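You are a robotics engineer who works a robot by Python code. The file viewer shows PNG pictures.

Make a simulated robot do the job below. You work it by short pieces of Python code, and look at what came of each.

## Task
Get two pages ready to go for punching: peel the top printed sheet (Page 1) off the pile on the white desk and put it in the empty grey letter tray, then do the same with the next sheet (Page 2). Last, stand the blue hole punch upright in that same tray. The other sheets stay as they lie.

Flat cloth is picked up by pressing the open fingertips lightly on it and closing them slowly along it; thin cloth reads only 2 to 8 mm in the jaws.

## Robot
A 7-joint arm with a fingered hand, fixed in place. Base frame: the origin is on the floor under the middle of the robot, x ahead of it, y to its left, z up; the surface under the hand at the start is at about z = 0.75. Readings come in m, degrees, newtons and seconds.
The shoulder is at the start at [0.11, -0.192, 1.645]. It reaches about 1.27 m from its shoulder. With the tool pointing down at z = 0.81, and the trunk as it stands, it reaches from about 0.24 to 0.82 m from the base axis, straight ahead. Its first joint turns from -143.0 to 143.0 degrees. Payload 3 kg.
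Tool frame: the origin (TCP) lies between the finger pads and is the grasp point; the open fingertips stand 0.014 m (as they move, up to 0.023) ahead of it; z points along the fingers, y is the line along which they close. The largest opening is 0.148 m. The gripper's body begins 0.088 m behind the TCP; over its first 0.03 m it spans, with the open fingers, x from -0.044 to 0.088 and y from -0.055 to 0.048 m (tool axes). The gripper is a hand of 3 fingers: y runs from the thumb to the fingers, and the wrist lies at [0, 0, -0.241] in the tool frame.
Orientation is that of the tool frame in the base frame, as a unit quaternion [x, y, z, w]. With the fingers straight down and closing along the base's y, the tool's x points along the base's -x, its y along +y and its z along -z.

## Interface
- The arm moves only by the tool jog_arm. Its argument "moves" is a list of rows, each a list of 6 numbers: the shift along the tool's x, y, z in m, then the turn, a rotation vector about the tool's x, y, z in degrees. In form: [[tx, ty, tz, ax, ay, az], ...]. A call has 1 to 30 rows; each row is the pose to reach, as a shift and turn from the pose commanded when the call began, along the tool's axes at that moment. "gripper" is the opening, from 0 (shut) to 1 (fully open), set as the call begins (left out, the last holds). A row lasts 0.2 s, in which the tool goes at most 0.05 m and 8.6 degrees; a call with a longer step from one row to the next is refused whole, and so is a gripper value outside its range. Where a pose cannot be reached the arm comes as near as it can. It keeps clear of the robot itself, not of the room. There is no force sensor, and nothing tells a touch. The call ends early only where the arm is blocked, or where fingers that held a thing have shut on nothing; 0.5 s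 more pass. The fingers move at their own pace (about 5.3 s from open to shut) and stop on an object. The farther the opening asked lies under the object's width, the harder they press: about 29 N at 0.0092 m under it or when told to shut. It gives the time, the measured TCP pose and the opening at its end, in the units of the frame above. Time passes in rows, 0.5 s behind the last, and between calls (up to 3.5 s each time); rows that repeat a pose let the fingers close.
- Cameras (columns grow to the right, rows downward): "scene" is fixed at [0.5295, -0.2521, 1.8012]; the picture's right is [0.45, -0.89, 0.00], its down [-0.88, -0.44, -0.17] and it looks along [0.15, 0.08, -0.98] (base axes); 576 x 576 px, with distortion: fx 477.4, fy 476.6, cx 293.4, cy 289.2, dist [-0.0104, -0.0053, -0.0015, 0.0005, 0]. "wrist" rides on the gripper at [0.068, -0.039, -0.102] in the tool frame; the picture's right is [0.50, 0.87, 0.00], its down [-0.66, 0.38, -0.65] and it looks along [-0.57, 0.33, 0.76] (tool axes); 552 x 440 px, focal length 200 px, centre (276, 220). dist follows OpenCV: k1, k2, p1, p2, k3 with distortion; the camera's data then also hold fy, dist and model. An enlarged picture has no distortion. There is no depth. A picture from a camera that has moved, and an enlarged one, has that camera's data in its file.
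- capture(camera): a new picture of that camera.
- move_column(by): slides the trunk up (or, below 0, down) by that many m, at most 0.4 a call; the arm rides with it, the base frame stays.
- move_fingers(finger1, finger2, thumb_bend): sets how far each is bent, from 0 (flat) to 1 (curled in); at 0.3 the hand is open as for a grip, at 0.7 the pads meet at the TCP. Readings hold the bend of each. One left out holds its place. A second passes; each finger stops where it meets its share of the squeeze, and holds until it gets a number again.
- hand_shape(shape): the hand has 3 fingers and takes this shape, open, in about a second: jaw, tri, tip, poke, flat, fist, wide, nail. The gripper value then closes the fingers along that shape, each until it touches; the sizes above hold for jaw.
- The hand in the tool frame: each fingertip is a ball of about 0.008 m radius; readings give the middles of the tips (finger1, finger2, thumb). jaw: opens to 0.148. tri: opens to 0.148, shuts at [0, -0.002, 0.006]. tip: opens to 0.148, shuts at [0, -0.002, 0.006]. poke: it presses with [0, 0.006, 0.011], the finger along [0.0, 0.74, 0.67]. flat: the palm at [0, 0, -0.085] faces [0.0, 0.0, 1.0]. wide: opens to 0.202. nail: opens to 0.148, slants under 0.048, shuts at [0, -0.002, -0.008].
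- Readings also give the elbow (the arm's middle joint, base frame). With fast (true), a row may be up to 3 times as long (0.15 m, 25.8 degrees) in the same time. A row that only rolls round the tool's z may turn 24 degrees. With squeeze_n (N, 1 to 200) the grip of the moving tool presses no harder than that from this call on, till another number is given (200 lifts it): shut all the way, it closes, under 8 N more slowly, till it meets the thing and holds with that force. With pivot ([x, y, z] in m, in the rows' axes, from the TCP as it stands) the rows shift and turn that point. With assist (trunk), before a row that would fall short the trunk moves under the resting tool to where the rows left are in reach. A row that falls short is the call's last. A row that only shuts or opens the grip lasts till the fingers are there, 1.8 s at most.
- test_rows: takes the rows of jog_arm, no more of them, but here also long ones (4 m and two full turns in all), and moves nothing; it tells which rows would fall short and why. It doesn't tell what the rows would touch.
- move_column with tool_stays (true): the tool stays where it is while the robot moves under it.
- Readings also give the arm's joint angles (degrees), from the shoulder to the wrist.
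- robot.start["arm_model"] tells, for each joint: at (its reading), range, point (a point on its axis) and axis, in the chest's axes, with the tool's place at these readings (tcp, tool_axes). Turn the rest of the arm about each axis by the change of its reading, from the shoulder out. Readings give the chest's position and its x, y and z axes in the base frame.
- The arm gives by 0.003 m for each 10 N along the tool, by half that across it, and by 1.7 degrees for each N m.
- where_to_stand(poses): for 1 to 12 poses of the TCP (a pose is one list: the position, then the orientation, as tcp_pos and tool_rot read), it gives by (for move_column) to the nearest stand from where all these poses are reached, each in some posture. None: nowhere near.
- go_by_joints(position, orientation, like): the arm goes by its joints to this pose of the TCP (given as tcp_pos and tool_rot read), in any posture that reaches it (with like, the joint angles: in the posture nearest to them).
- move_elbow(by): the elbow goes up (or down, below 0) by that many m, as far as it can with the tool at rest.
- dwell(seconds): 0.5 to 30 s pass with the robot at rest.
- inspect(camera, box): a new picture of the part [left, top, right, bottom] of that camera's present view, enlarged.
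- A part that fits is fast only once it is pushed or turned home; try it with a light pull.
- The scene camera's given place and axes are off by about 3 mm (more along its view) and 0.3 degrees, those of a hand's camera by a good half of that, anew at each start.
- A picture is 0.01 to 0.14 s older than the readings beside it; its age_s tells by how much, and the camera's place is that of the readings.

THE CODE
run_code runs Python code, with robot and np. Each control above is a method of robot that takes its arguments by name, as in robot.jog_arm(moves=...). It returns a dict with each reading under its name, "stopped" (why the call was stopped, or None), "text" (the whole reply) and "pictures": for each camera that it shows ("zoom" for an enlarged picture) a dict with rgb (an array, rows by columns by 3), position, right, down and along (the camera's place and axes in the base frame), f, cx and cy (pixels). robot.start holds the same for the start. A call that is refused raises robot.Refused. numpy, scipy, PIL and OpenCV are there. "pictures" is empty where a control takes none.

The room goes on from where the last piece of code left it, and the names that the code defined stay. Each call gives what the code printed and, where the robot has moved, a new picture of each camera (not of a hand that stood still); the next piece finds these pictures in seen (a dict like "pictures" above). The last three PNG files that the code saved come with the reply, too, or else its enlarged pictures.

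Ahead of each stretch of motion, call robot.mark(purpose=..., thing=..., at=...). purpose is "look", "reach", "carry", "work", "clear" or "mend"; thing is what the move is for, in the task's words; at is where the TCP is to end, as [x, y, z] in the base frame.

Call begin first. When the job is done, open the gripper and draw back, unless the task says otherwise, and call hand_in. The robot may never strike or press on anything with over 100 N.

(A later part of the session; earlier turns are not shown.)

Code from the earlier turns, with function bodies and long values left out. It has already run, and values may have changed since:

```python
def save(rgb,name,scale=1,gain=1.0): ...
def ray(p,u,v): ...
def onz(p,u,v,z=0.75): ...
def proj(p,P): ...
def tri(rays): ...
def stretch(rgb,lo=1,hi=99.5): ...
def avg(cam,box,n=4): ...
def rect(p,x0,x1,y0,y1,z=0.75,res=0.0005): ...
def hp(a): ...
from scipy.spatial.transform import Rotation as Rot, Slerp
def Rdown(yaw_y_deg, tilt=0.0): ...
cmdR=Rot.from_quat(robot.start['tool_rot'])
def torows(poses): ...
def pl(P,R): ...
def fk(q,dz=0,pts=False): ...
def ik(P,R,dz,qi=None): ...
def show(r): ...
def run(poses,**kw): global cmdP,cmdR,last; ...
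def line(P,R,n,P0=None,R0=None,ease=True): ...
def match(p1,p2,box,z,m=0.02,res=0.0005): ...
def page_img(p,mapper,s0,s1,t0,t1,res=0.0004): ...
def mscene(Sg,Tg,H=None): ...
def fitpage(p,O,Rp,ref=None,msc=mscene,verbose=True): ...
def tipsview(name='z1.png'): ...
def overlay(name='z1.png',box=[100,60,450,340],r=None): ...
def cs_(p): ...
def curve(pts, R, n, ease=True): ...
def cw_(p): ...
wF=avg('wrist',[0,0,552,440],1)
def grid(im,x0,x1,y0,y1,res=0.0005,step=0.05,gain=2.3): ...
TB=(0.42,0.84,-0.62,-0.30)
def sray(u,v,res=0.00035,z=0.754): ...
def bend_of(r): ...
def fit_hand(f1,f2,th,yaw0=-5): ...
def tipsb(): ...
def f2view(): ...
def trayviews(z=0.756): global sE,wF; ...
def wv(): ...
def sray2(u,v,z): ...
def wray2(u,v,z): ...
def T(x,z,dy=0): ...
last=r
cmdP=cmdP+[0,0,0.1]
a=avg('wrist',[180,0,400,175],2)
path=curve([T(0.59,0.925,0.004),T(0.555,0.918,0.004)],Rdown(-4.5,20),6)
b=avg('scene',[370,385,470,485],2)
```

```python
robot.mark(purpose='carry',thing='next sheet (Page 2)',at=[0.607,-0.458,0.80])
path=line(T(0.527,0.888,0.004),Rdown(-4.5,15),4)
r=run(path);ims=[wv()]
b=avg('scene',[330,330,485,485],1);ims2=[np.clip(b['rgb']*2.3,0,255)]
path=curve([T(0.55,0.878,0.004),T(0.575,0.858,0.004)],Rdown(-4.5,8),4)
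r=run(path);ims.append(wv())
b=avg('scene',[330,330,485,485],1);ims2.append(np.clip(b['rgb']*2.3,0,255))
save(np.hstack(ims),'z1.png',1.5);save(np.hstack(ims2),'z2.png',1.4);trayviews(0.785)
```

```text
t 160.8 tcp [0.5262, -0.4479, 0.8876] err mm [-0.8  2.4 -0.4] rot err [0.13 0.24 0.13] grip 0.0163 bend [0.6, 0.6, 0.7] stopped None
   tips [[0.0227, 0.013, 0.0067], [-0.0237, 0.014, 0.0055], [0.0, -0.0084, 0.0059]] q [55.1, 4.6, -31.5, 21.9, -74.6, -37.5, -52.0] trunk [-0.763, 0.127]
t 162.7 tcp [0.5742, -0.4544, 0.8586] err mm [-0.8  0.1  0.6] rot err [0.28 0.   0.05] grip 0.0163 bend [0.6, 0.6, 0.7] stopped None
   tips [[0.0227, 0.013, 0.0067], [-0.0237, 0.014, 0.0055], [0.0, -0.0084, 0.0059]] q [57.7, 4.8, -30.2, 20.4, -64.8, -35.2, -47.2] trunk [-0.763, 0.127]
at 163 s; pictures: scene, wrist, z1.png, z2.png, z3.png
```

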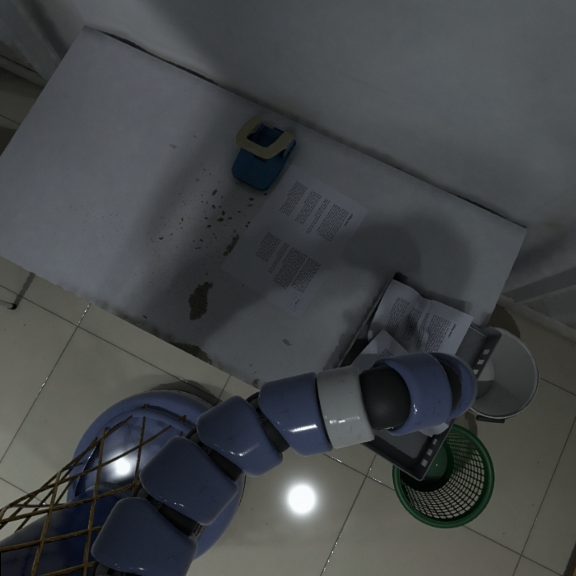

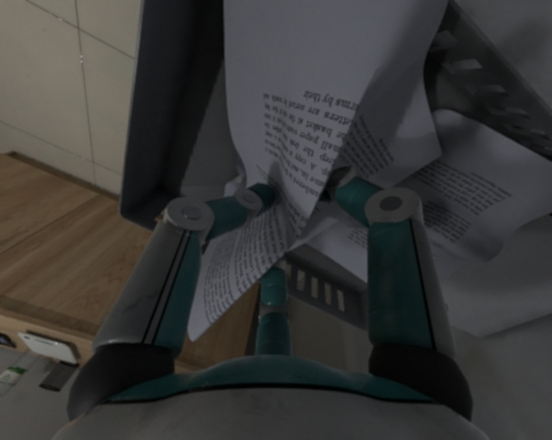

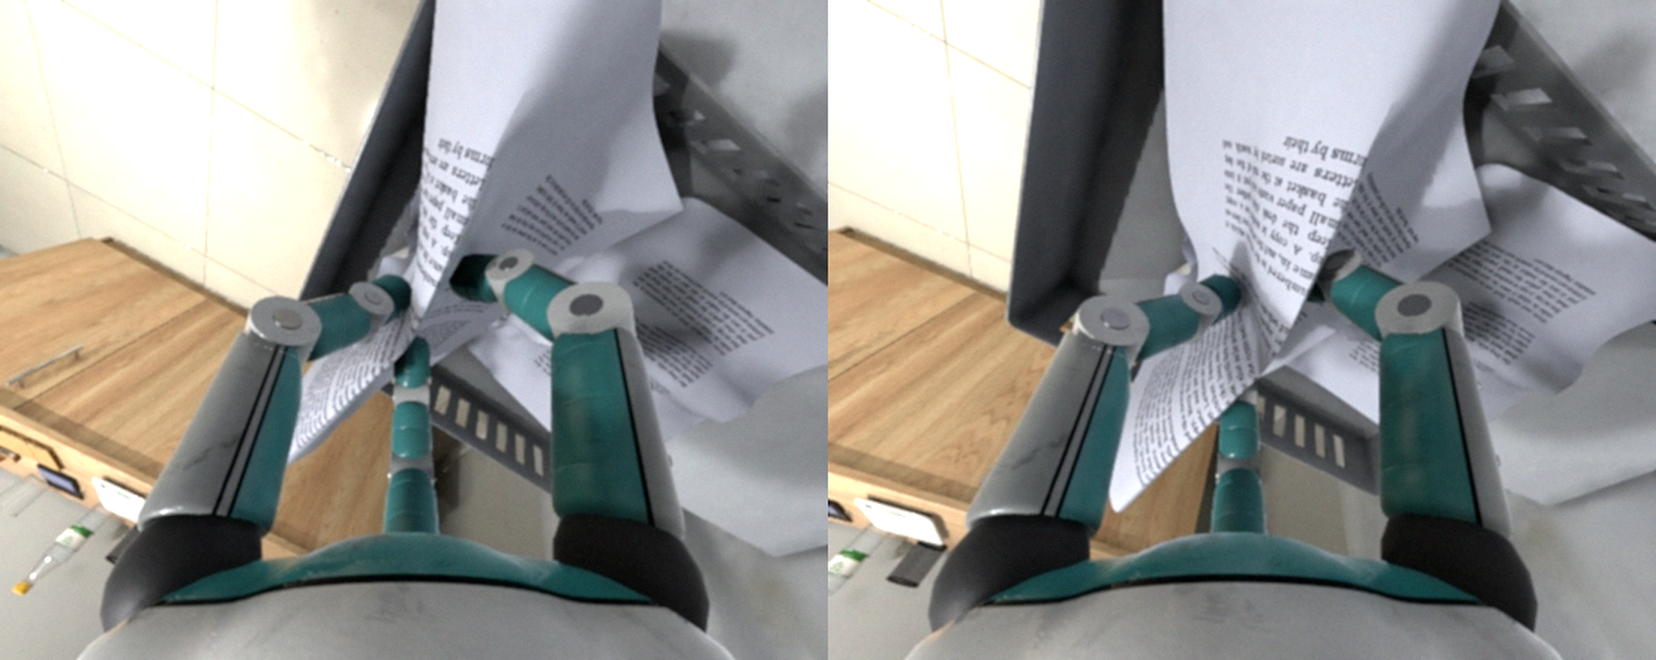

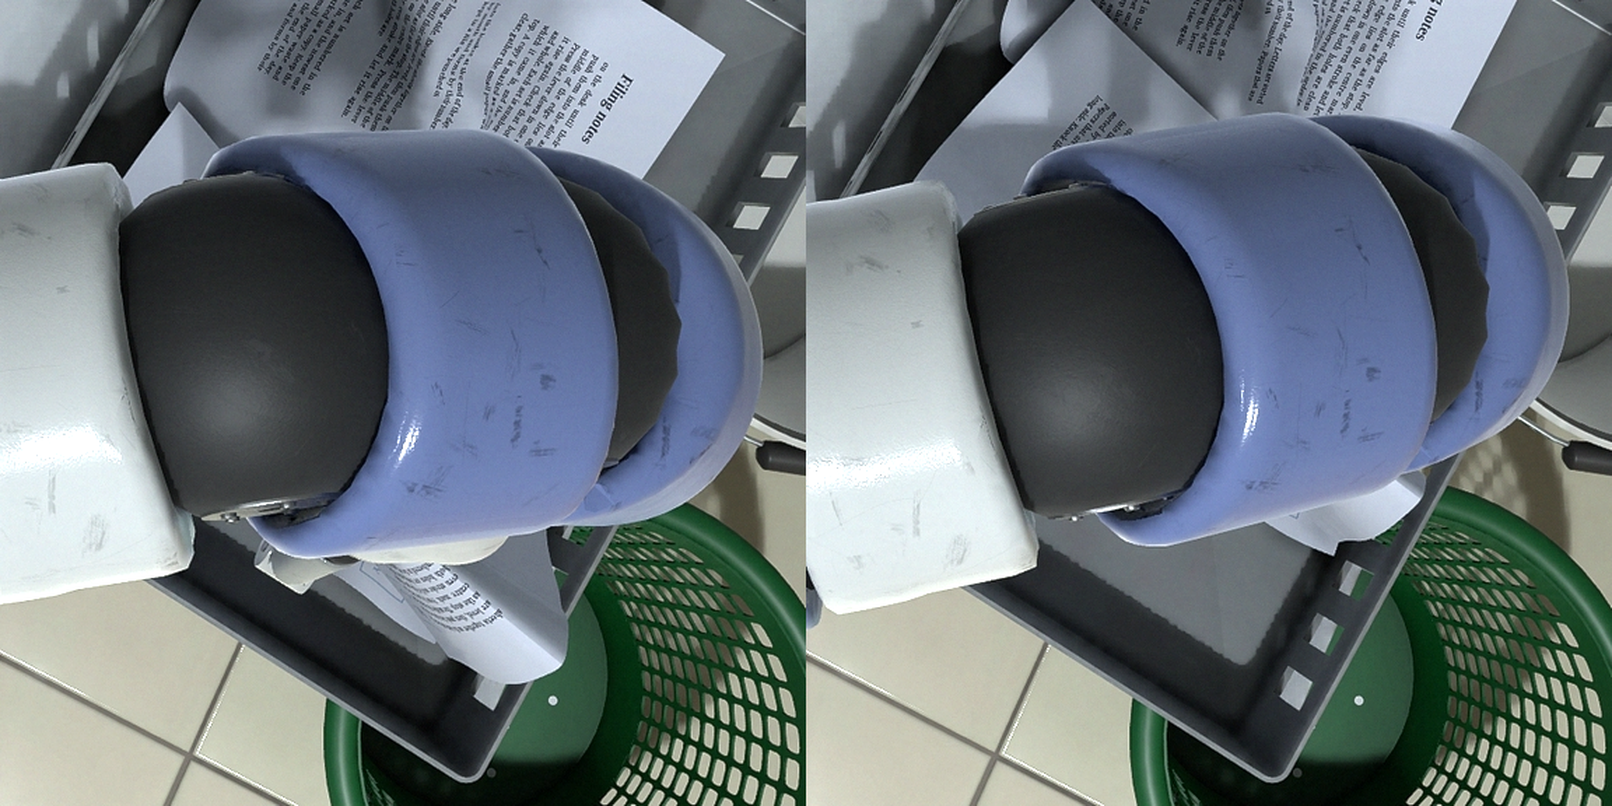

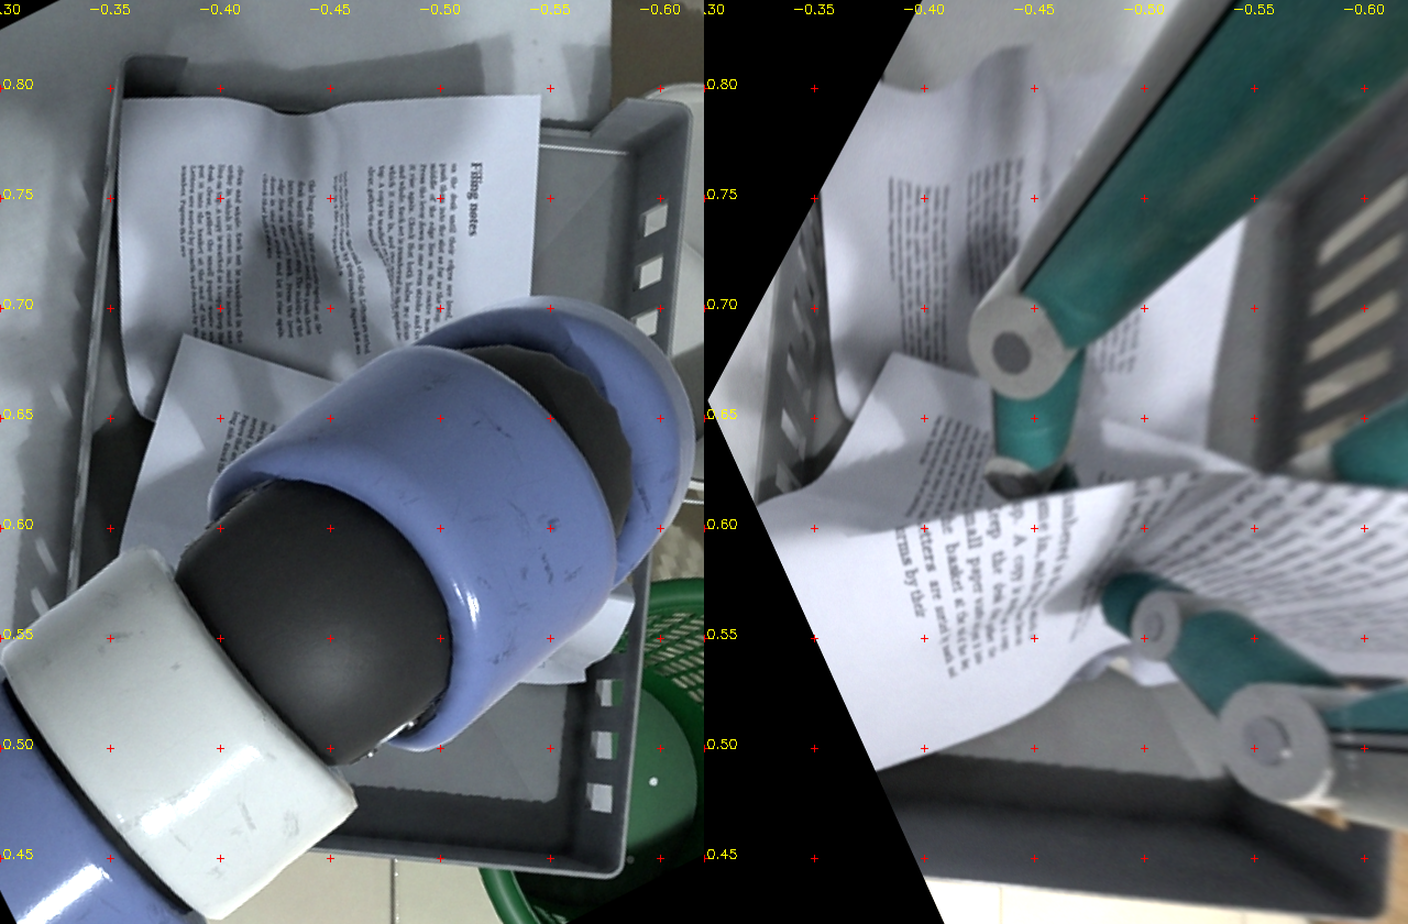

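```python
r=run(line(T(0.568,0.832,0.004),Rdown(-2.5,3),4))
save(wv(),'z1.png',2);trayviews(0.785)
```

```text
t 164.4 tcp [0.5674, -0.4522, 0.8319] err mm [-0.6  1.7 -0.1] rot err [-0.08  0.1   0.25] grip 0.0163 bend [0.6, 0.6, 0.7] stopped None
   tips [[0.0227, 0.013, 0.0067], [-0.0237, 0.014, 0.0055], [0.0, -0.0084, 0.0059]] q [58.4, 2.9, -30.1, 21.6, -62.1, -32.9, -52.8] trunk [-0.763, 0.127]
at 165 s; pictures: scene, wrist, z1.png, z3.png
```

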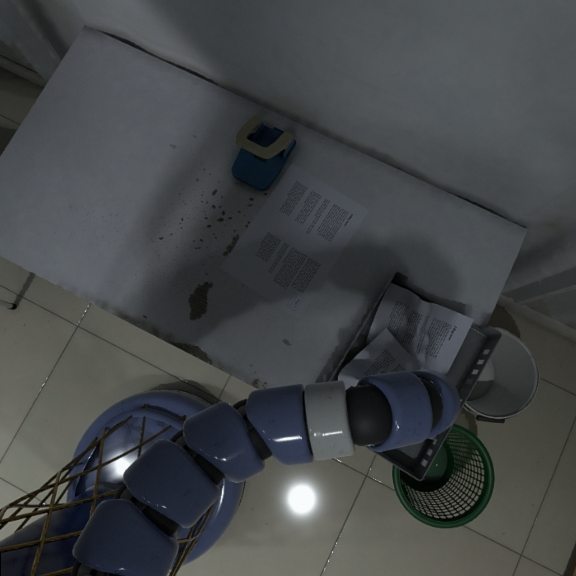

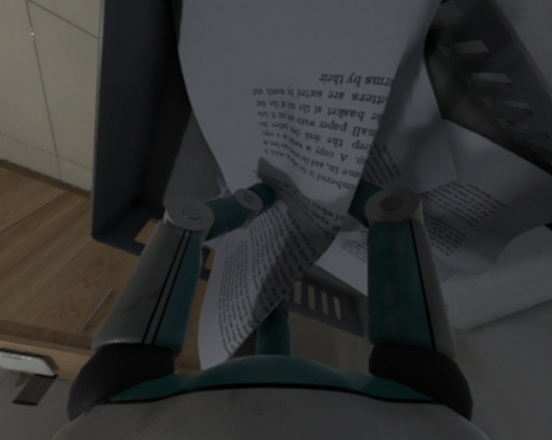

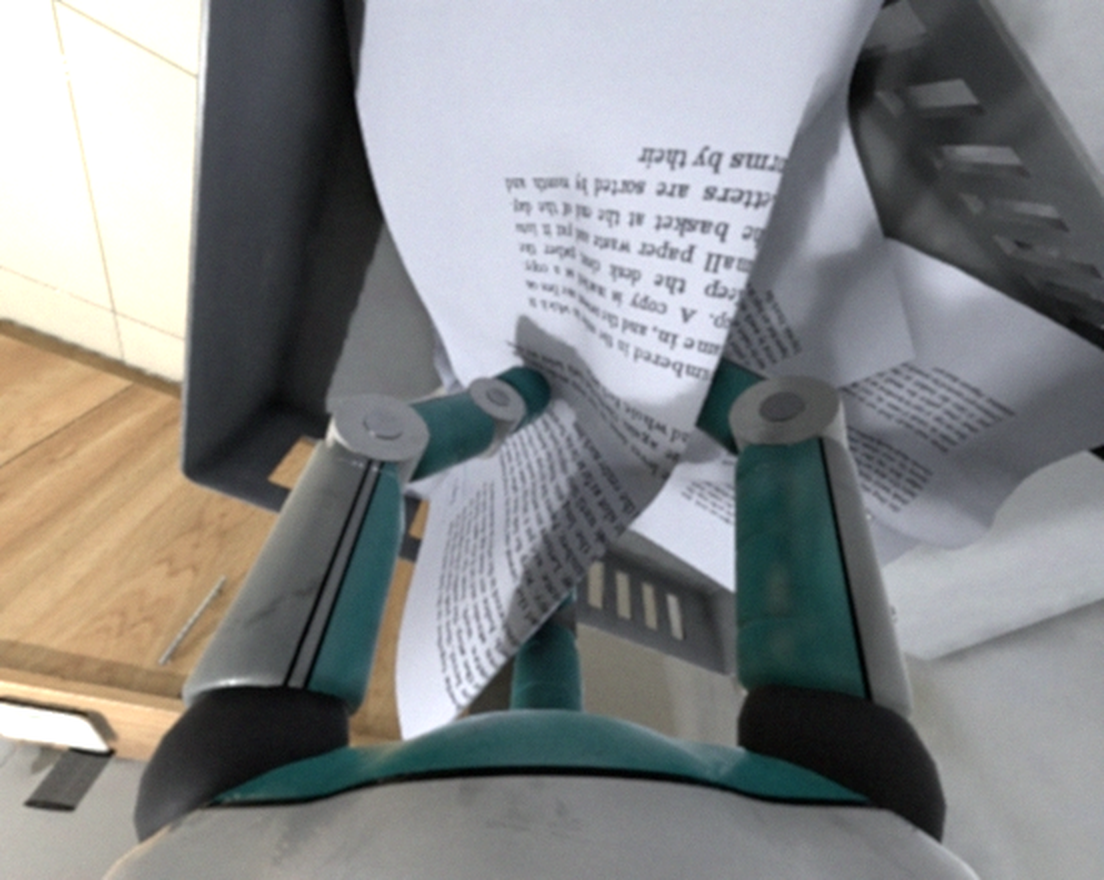

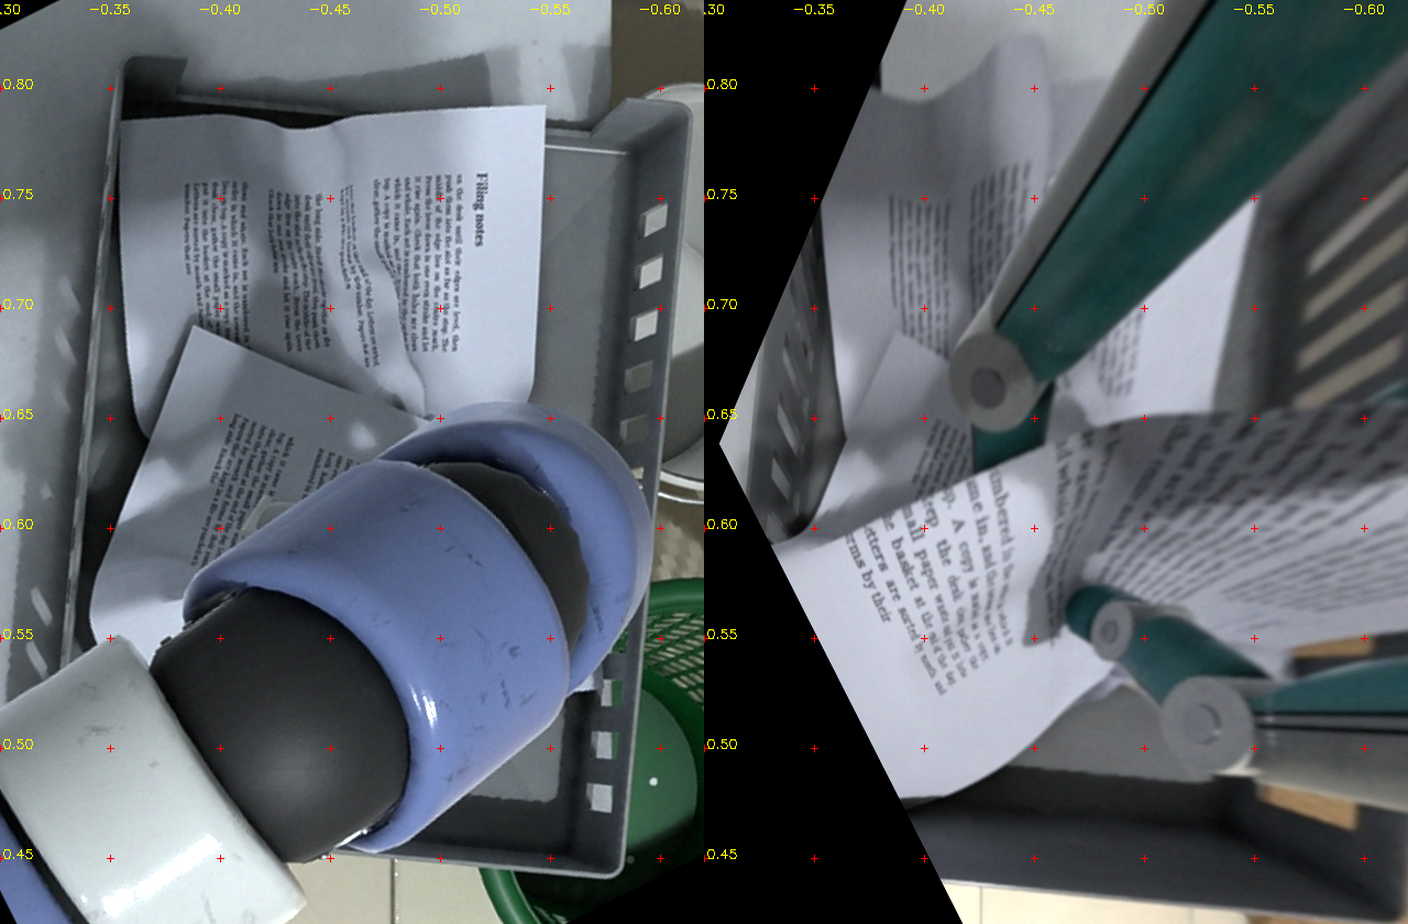

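```python
robot.mark(purpose='mend',thing='next sheet (Page 2)',at=[0.645,-0.459,0.935])
path=curve([T(0.56,0.90,0.004),T(0.58,0.955,0.004),T(0.65,0.938,0.006)],Rdown(-3,12),9)
r=run(path)
save(wv(),'z1.png',2);trayviews(0.80)
```

```text
t 167.1 tcp [0.6492, -0.4577, 0.9373] err mm [-0.8  1.4 -0.7] rot err [ 0.01 -0.16 -0.05] grip 0.0163 bend [0.6, 0.6, 0.7] stopped None
   tips [[0.0227, 0.013, 0.0067], [-0.0237, 0.014, 0.0055], [0.0, -0.0084, 0.0059]] q [57.3, 10.3, -29.9, 16.7, -58.6, -39.1, -36.4] trunk [-0.763, 0.127]
at 168 s; pictures: scene, wrist, z1.png, z3.png
```

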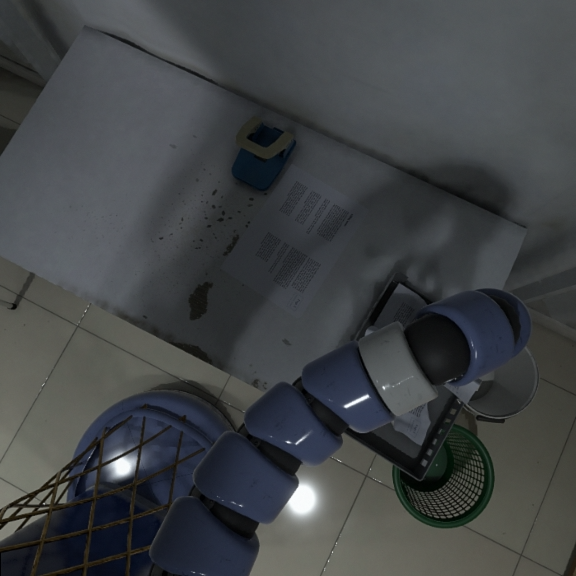

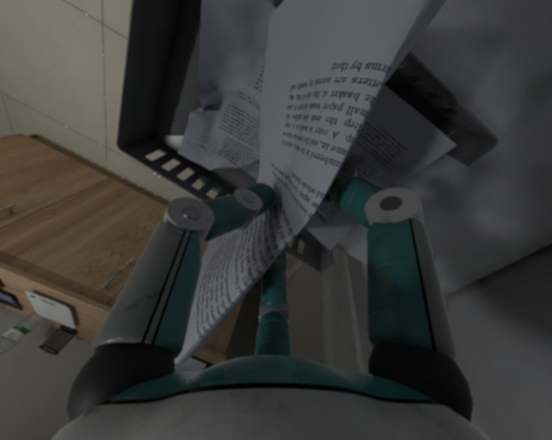

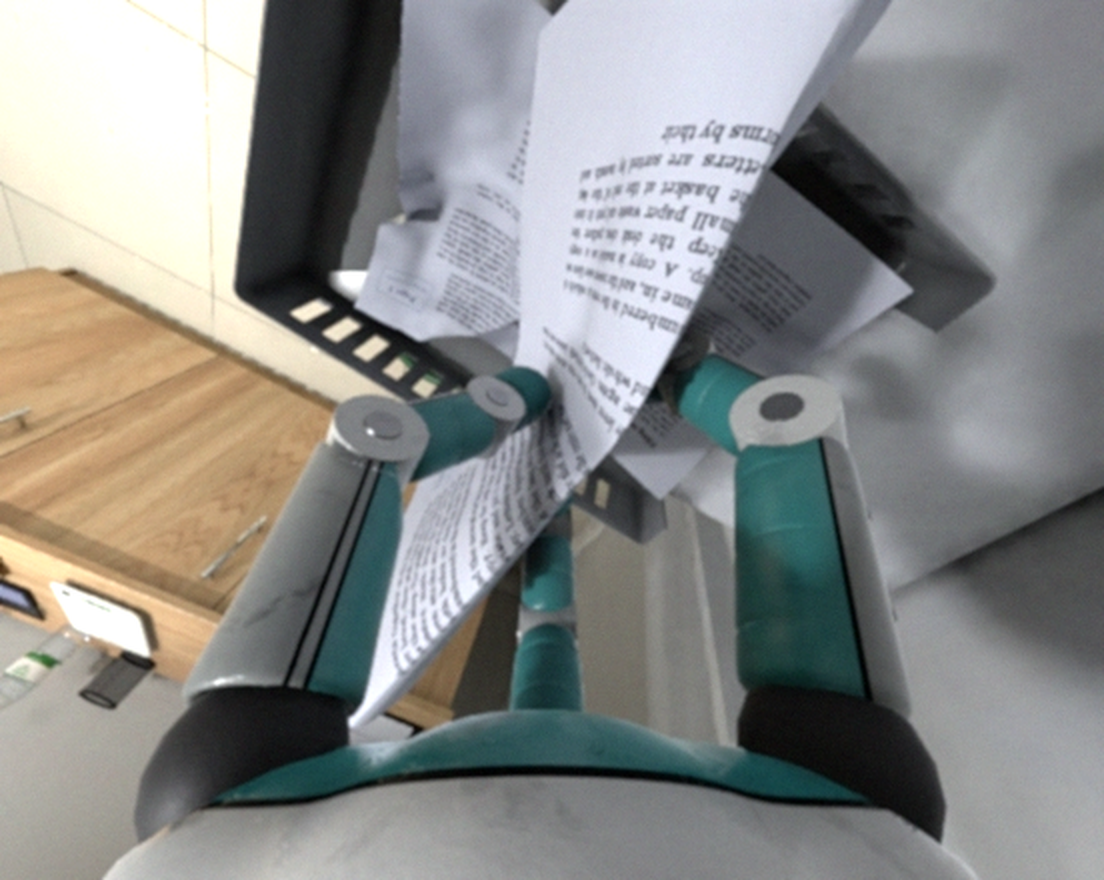

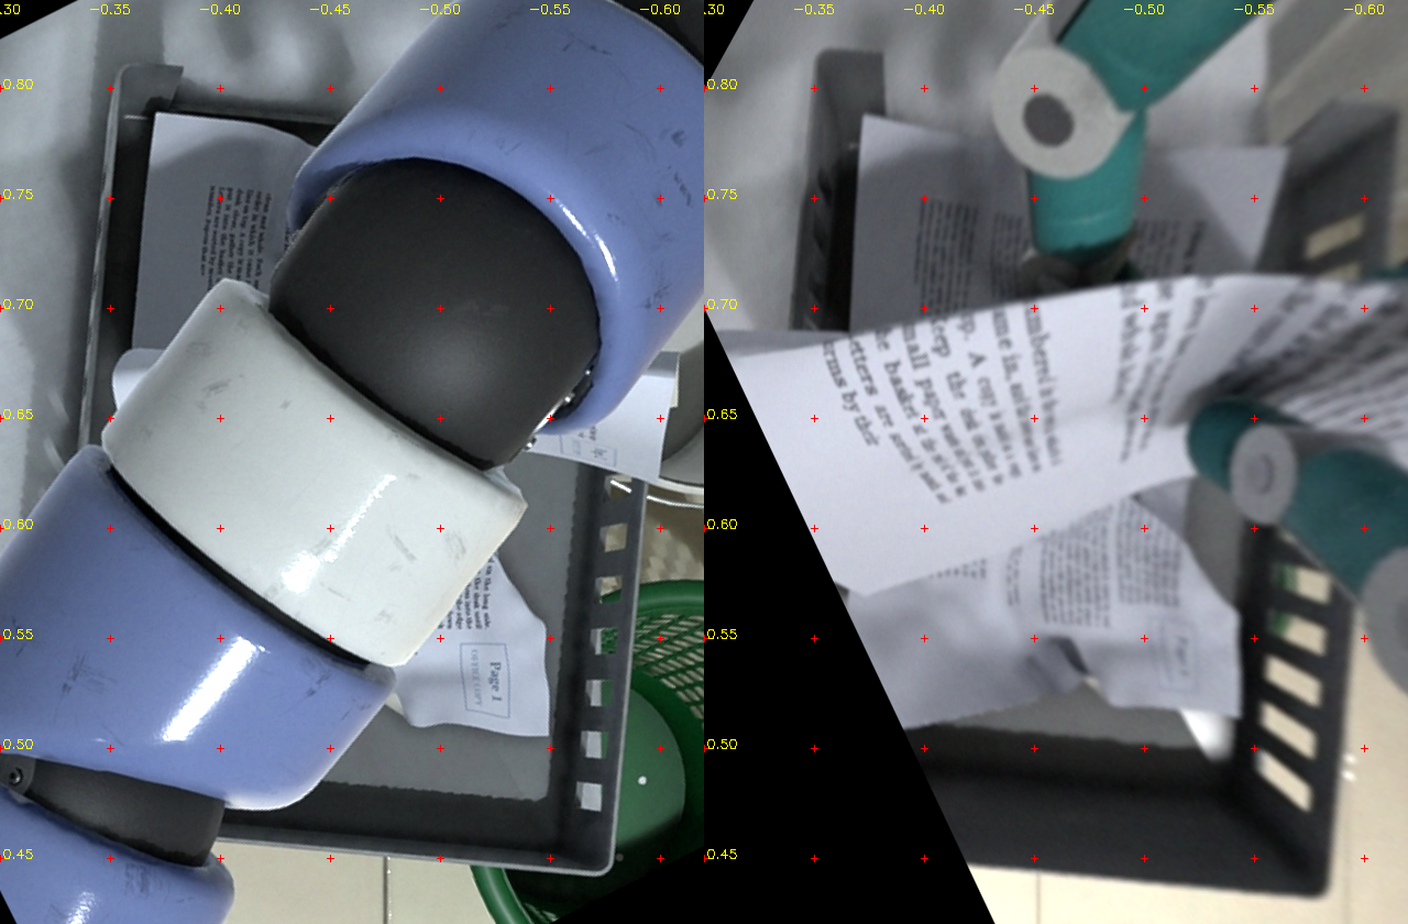

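```python
def atdist(r_,C,L):
    o,d=r_;b=d@(o-C);disc=b*b-((o-C)@(o-C)-L*L)
    return [o+d*(-b+s*np.sqrt(max(disc,0))) for s in (-1,1)]
CR,e=tri([sray2(669,372,.8),ray(cw_(wF),355/2,727/2)]);print('crest R',CR,e)
print('near R',atdist(sray2(659,477,.8),CR,0.122));print('far R',atdist(sray2(678,352,.8),CR,0.17))
CL=atdist(sray2(113,385,.8),CR,0.209);print('crest L',CL)
print('near L',atdist(ray(cw_(wF),540/2,35/2),CL[1],0.122))
b=avg('scene',[430,350,500,420],2);save(b['rgb'],'z1.png',1.4,2.2)
```

```text
crest R [ 0.6397 -0.5313  1.0078] [0.00023621982029494037, 0.00023621982029477885]
near R [array([ 0.5909, -0.4915,  1.1123]), array([ 0.6134, -0.567 ,  0.8942])]
far R [array([ 0.6209, -0.4777,  1.1681]), array([ 0.6717, -0.5899,  0.8515])]
crest L [array([ 0.6285, -0.327 ,  1.0508]), array([ 0.6467, -0.3392,  0.9258])]
near L [array([ 0.6334, -0.3905,  1.0357]), array([ 0.5787, -0.3756,  0.8313])]
at 168 s; pictures: z1.png
```

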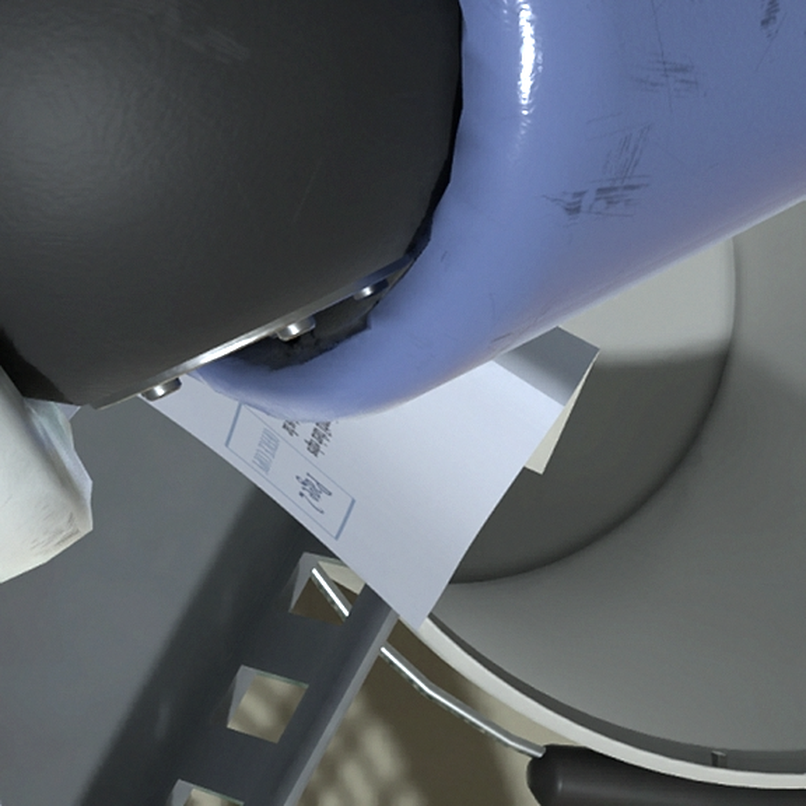

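```python
def Rtr(yaw,tilt,roll): return Rdown(yaw,tilt)*Rot.from_rotvec([0,np.radians(roll),0])
Pm=np.array(last['tcp_pos']);Rm=Rot.from_quat(last['tool_rot'])
loc={k:Rm.inv().apply(np.array(v)-Pm) for k,v in dict(CR=CR,CL=CL[1],NR=[0.6134,-0.567,0.8942],NL=[0.5787,-0.3756,0.8313],FR=[0.652,-0.587,0.85]).items()}
for P_,R_ in [(T(0.73,0.925),Rtr(-4,10,20)),(T(0.615,0.865),Rtr(-4,28,20))]:
    print({k:(P_+R_.apply(v)).round(3) for k,v in loc.items()})
    for dz in (0,0.06,0.12): print(dz,ik(P_,R_,dz,np.array(last['joint angles'])))
```

```text
{'CR': array([ 0.71 , -0.564,  0.966]), 'CL': array([ 0.737, -0.357,  0.954]), 'NR': array([ 0.689, -0.557,  0.846]), 'NL': array([ 0.673, -0.353,  0.85 ]), 'FR': array([ 0.729, -0.565,  0.799])}
0 (array([ 40.3501,  18.3804,  -4.5353,   9.9977,   8.3595, -36.9917,
       -24.1739]), np.float64(9.13268493791783))
0.06 (array([ 40.5178,  16.8459,  -4.6094,  10.0199,   7.0867, -34.3014,
       -25.4259]), np.float64(23.185549020892356))
0.12 (array([ 40.6499,  15.3119,  -4.642 ,  10.0344,   5.9683, -31.3932,
       -26.5611]), np.float64(40.17179948445318))
{'CR': array([ 0.609, -0.555,  0.908]), 'CL': array([ 0.631, -0.347,  0.893]), 'NR': array([ 0.552, -0.545,  0.801]), 'NL': array([ 0.538, -0.342,  0.814]), 'FR': array([ 0.575, -0.552,  0.744])}
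0 (array([ 41.6118,  16.6361,  -4.946 ,   8.6881,  -1.1087, -39.    ,
       -23.2739]), np.float64(6.268003076360147))
0.06 (array([ 41.6371,  14.5908,  -4.8665,  10.0408,  -2.1593, -37.2356,
       -24.1048]), np.float64(23.59953429725762))
0.12 (array([ 41.8436,  13.2027,  -4.7827,  10.038 ,  -2.7514, -34.0883,
       -24.728 ]), np.float64(43.69939733251009))
at 168 s; pictures: none, as the robot has not moved
```

```python
robot.mark(purpose='carry',thing='next sheet (Page 2)',at=[0.607,-0.462,0.80])
p1=line(T(0.712,0.928,-0.006),Rtr(-4,0,16),5)
p2=line(T(0.685,0.888,-0.007),Rtr(-4,5,16),3,P0=p1[-1][0],R0=p1[-1][1],ease=False)
p2+=line(T(0.645,0.874,-0.008),Rtr(-4,16,15),3,P0=p2[-1][0],R0=p2[-1][1],ease=False)
p2+=line(T(0.612,0.868,-0.008),Rtr(-4,24,14),3,P0=p2[-1][0],R0=p2[-1][1],ease=False)
t=robot.test_rows(moves=torows(p1+p2))['text'];print(t)
if t.startswith('every'):
    r=robot.move_fingers(finger1=0.625,finger2=0.625,thumb_bend=0.73);last=r;show(r)
    r=run(p1+p2)
    save(wv(),'z1.png',2);trayviews(0.79)
```

```text
every row is in reach
fingertips at the last pose, as now bent (base frame): [[0.624, -0.446, 0.862], [0.617, -0.49, 0.852], [0.601, -0.467, 0.866]]
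t 168.7 tcp [0.6493, -0.4578, 0.9372] err mm [-0.7  1.3 -0.8] rot err [-0.14  0.01 -0.07] grip 0.0102 bend [0.62, 0.62, 0.72] stopped None
   tips [[0.0193, 0.0123, 0.006], [-0.02, 0.0116, 0.0057], [0.0, -0.003, 0.0029]] q [57.4, 10.3, -30.0, 16.8, -58.6, -39.1, -36.4] trunk [-0.763, 0.127]
t 172.1 tcp [0.61, -0.4706, 0.8679] err mm [-2.  -0.8 -0.1] rot err [ 0.05  0.06 -0.23] grip 0.0102 bend [0.62, 0.62, 0.72] stopped None
   tips [[0.0193, 0.0123, 0.006], [-0.02, 0.0116, 0.0057], [0.0, -0.003, 0.0029]] q [69.4, 22.1, -23.9, -1.1, -10.3, -32.1, -11.8] trunk [-0.763, 0.127]
at 172 s; pictures: scene, wrist, z1.png, z3.png
```

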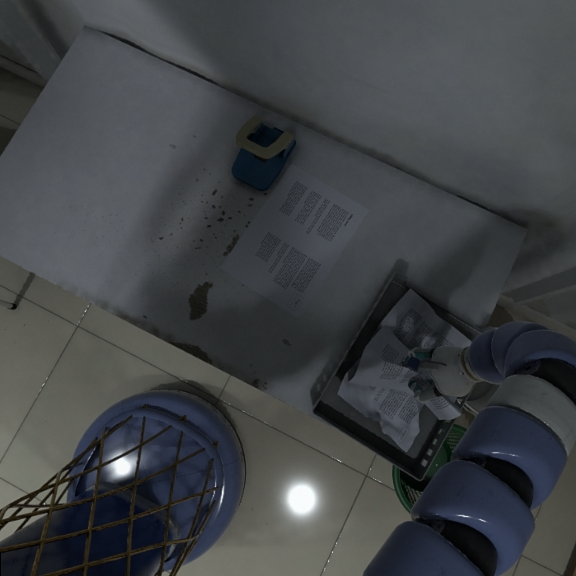

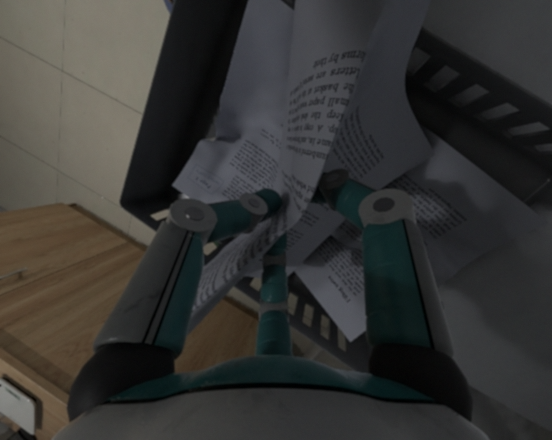

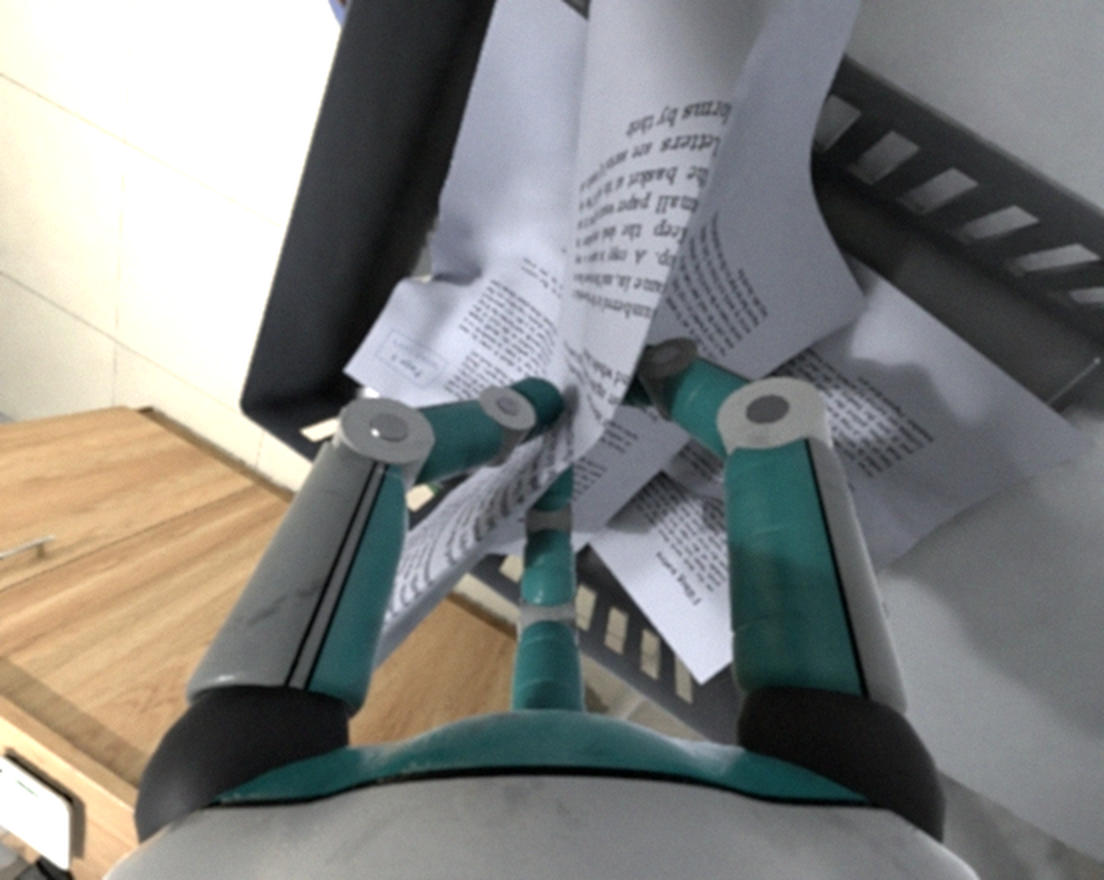

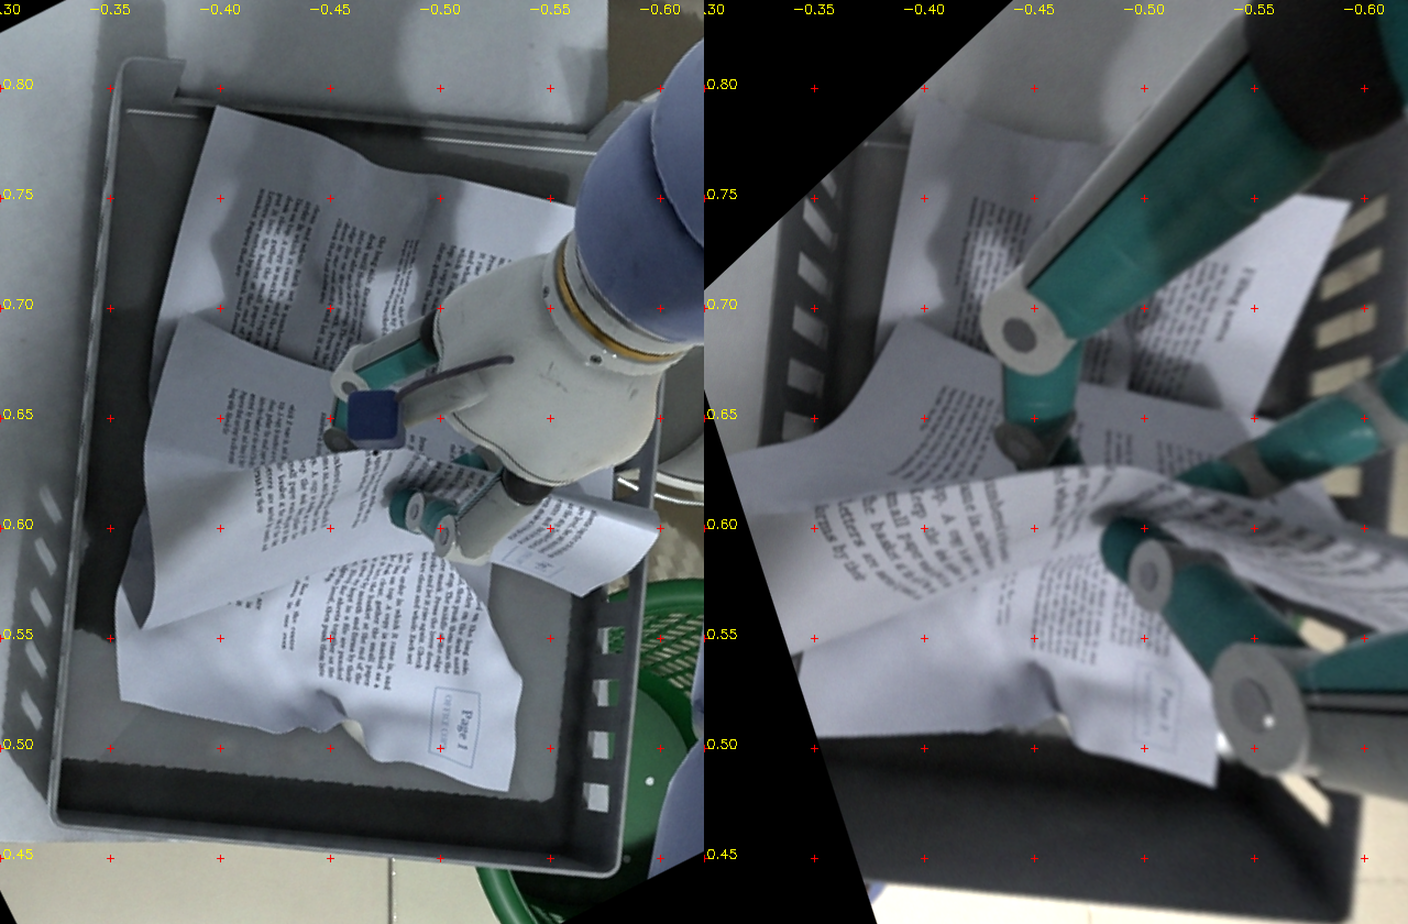

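```python
def sview(z=0.785): return grid(rect(cs_(avg('scene',[295,255,525,485],1)),*TB,z),*TB)
r=run(line(T(0.606,0.846,-0.007),Rtr(-4,26,14),3));ims=[sview()]
save(wv(),'z1.png',2);save(ims[0],'z2.png',1.3)
```

```text
t 173.4 tcp [0.6038, -0.4676, 0.8472] err mm [-2.2  0.7  1.2] rot err [0.12 0.18 0.02] grip 0.0101 bend [0.62, 0.62, 0.72] stopped None
   tips [[0.0193, 0.0123, 0.006], [-0.02, 0.0116, 0.0057], [0.0, -0.003, 0.0029]] q [63.1, 21.7, -20.0, -0.8, -9.9, -32.3, -13.1] trunk [-0.763, 0.127]
at 174 s; pictures: scene, wrist, z1.png, z2.png
```

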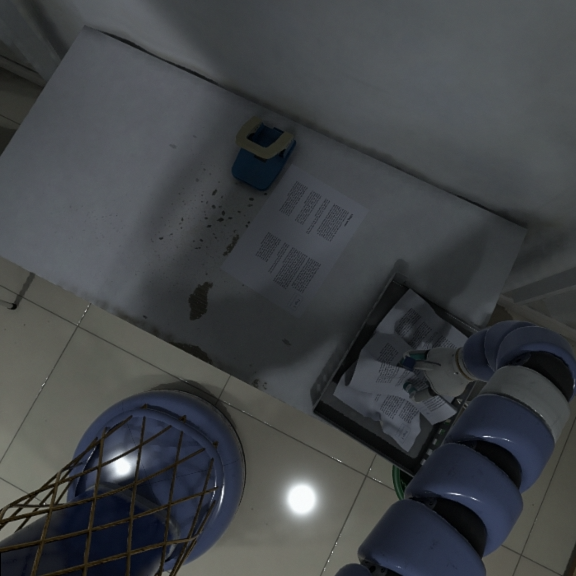

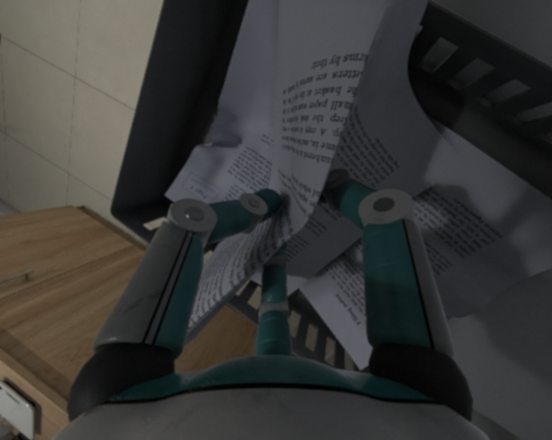

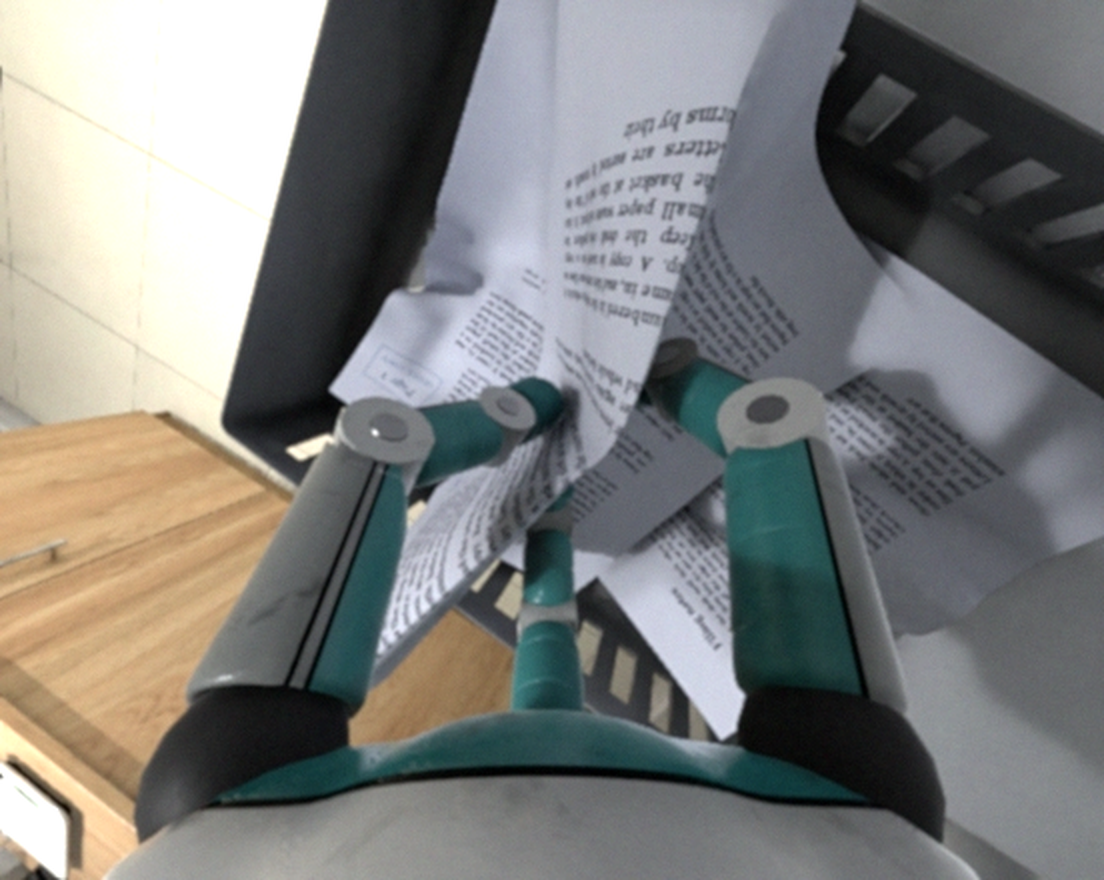

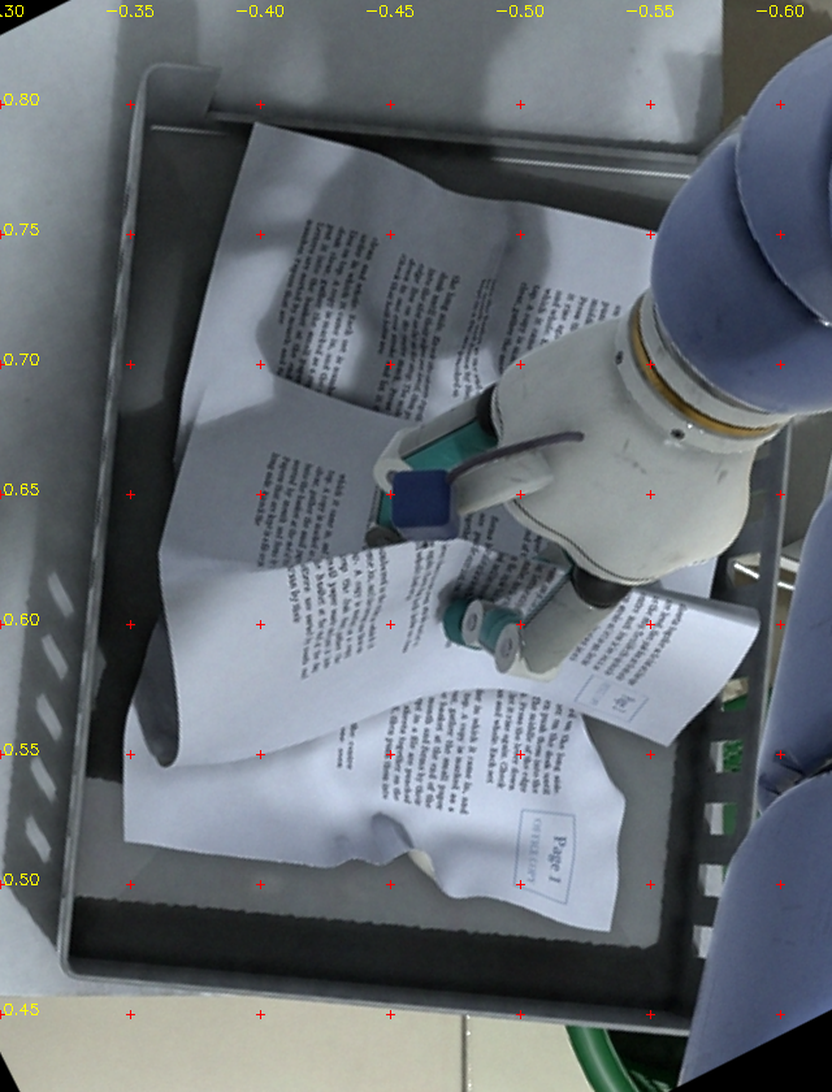

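```python
import inspect as _i
print(cmdP,cmdR)
trayviews(0.77)
```

```text
[ 0.606  -0.4683  0.846 ] Rotation.from_matrix(array([[ 0.1735,  0.8966, -0.4074],
                            [ 0.9605, -0.0627,  0.271 ],
                            [ 0.2174, -0.4384, -0.8721]]))
at 174 s; pictures: z3.png
```

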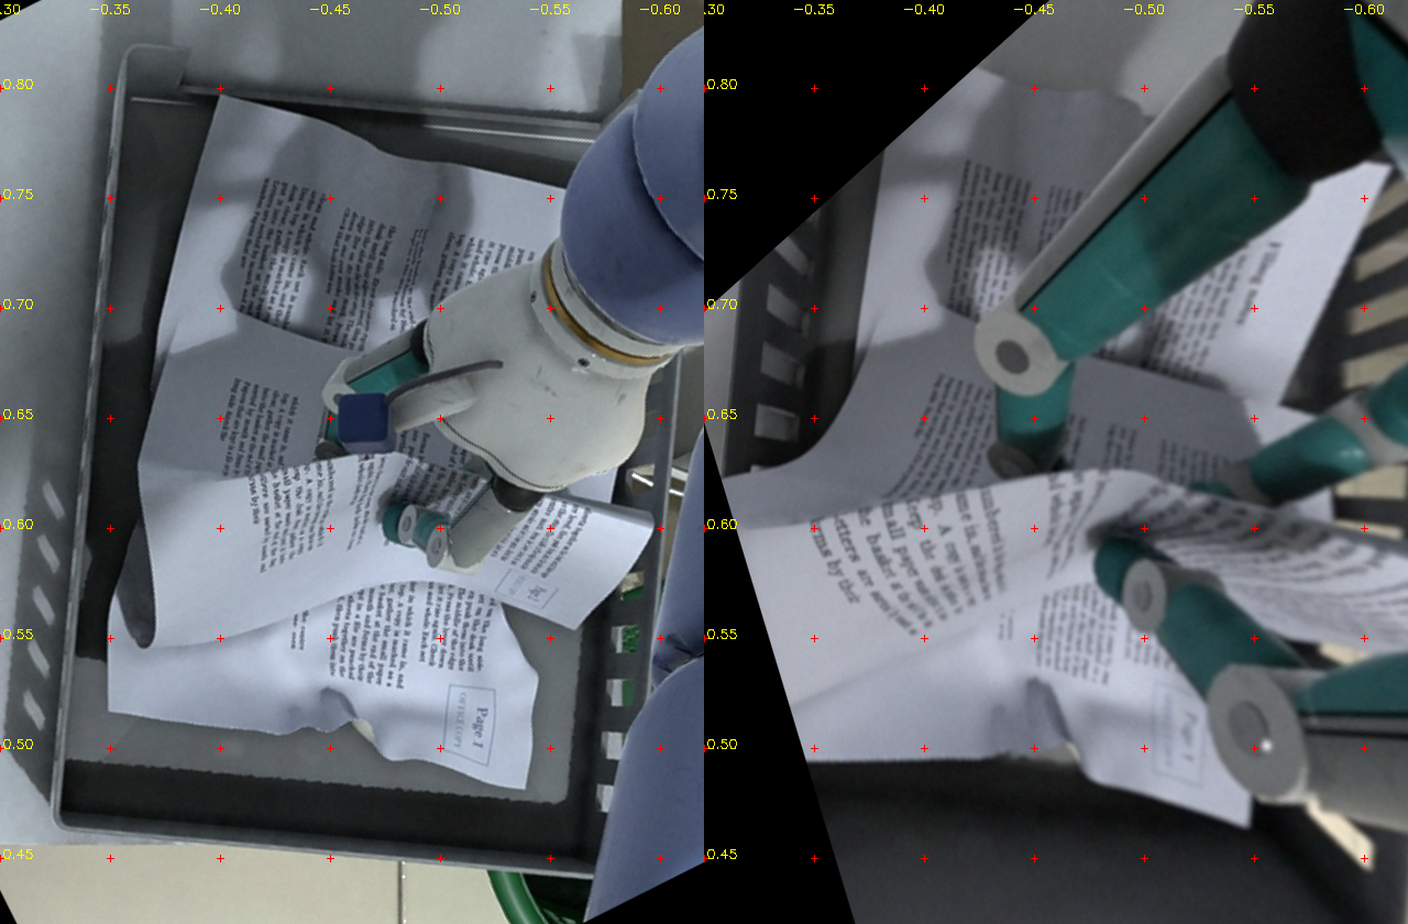

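```python
save(wv(),'a.png',2)
p=avg('scene',[295,255,525,485],2);save(p['rgb'],'b.png',1.5,1.2)
p=robot.capture(camera='scene')['pictures']['scene'];save(p['rgb'],'c.png',1.6)
print(last['text'])
```

```text
time_s: 173.4
tcp_pos: [0.6038, -0.4676, 0.8472]
tool_rot: [0.726, 0.639, -0.065, -0.246]
grip_width: 0.0101
shape: fingers
bend: [0.62, 0.62, 0.72]
fingertips: [[0.0193, 0.0123, 0.006], [-0.02, 0.0116, 0.0057], [0.0, -0.003, 0.0029]]
joint angles: [63.1, 21.7, -20.0, -0.8, -9.9, -32.3, -13.1]
elbow: [0.5216, -0.4819, 1.2579]
joints allow a turn about the tool's z of: [190.0, -150.0]
trunk travel left (down, up): [-0.763, 0.127]
chest position: [0.0022, -0.0035, 1.56]
chest axes: [[1.0, -0.0001, -0.0016], [0.0001, 1.0, 0.0025], [0.0016, -0.0025, 1.0]]
at 174 s; pictures: a.png, b.png, c.png
```

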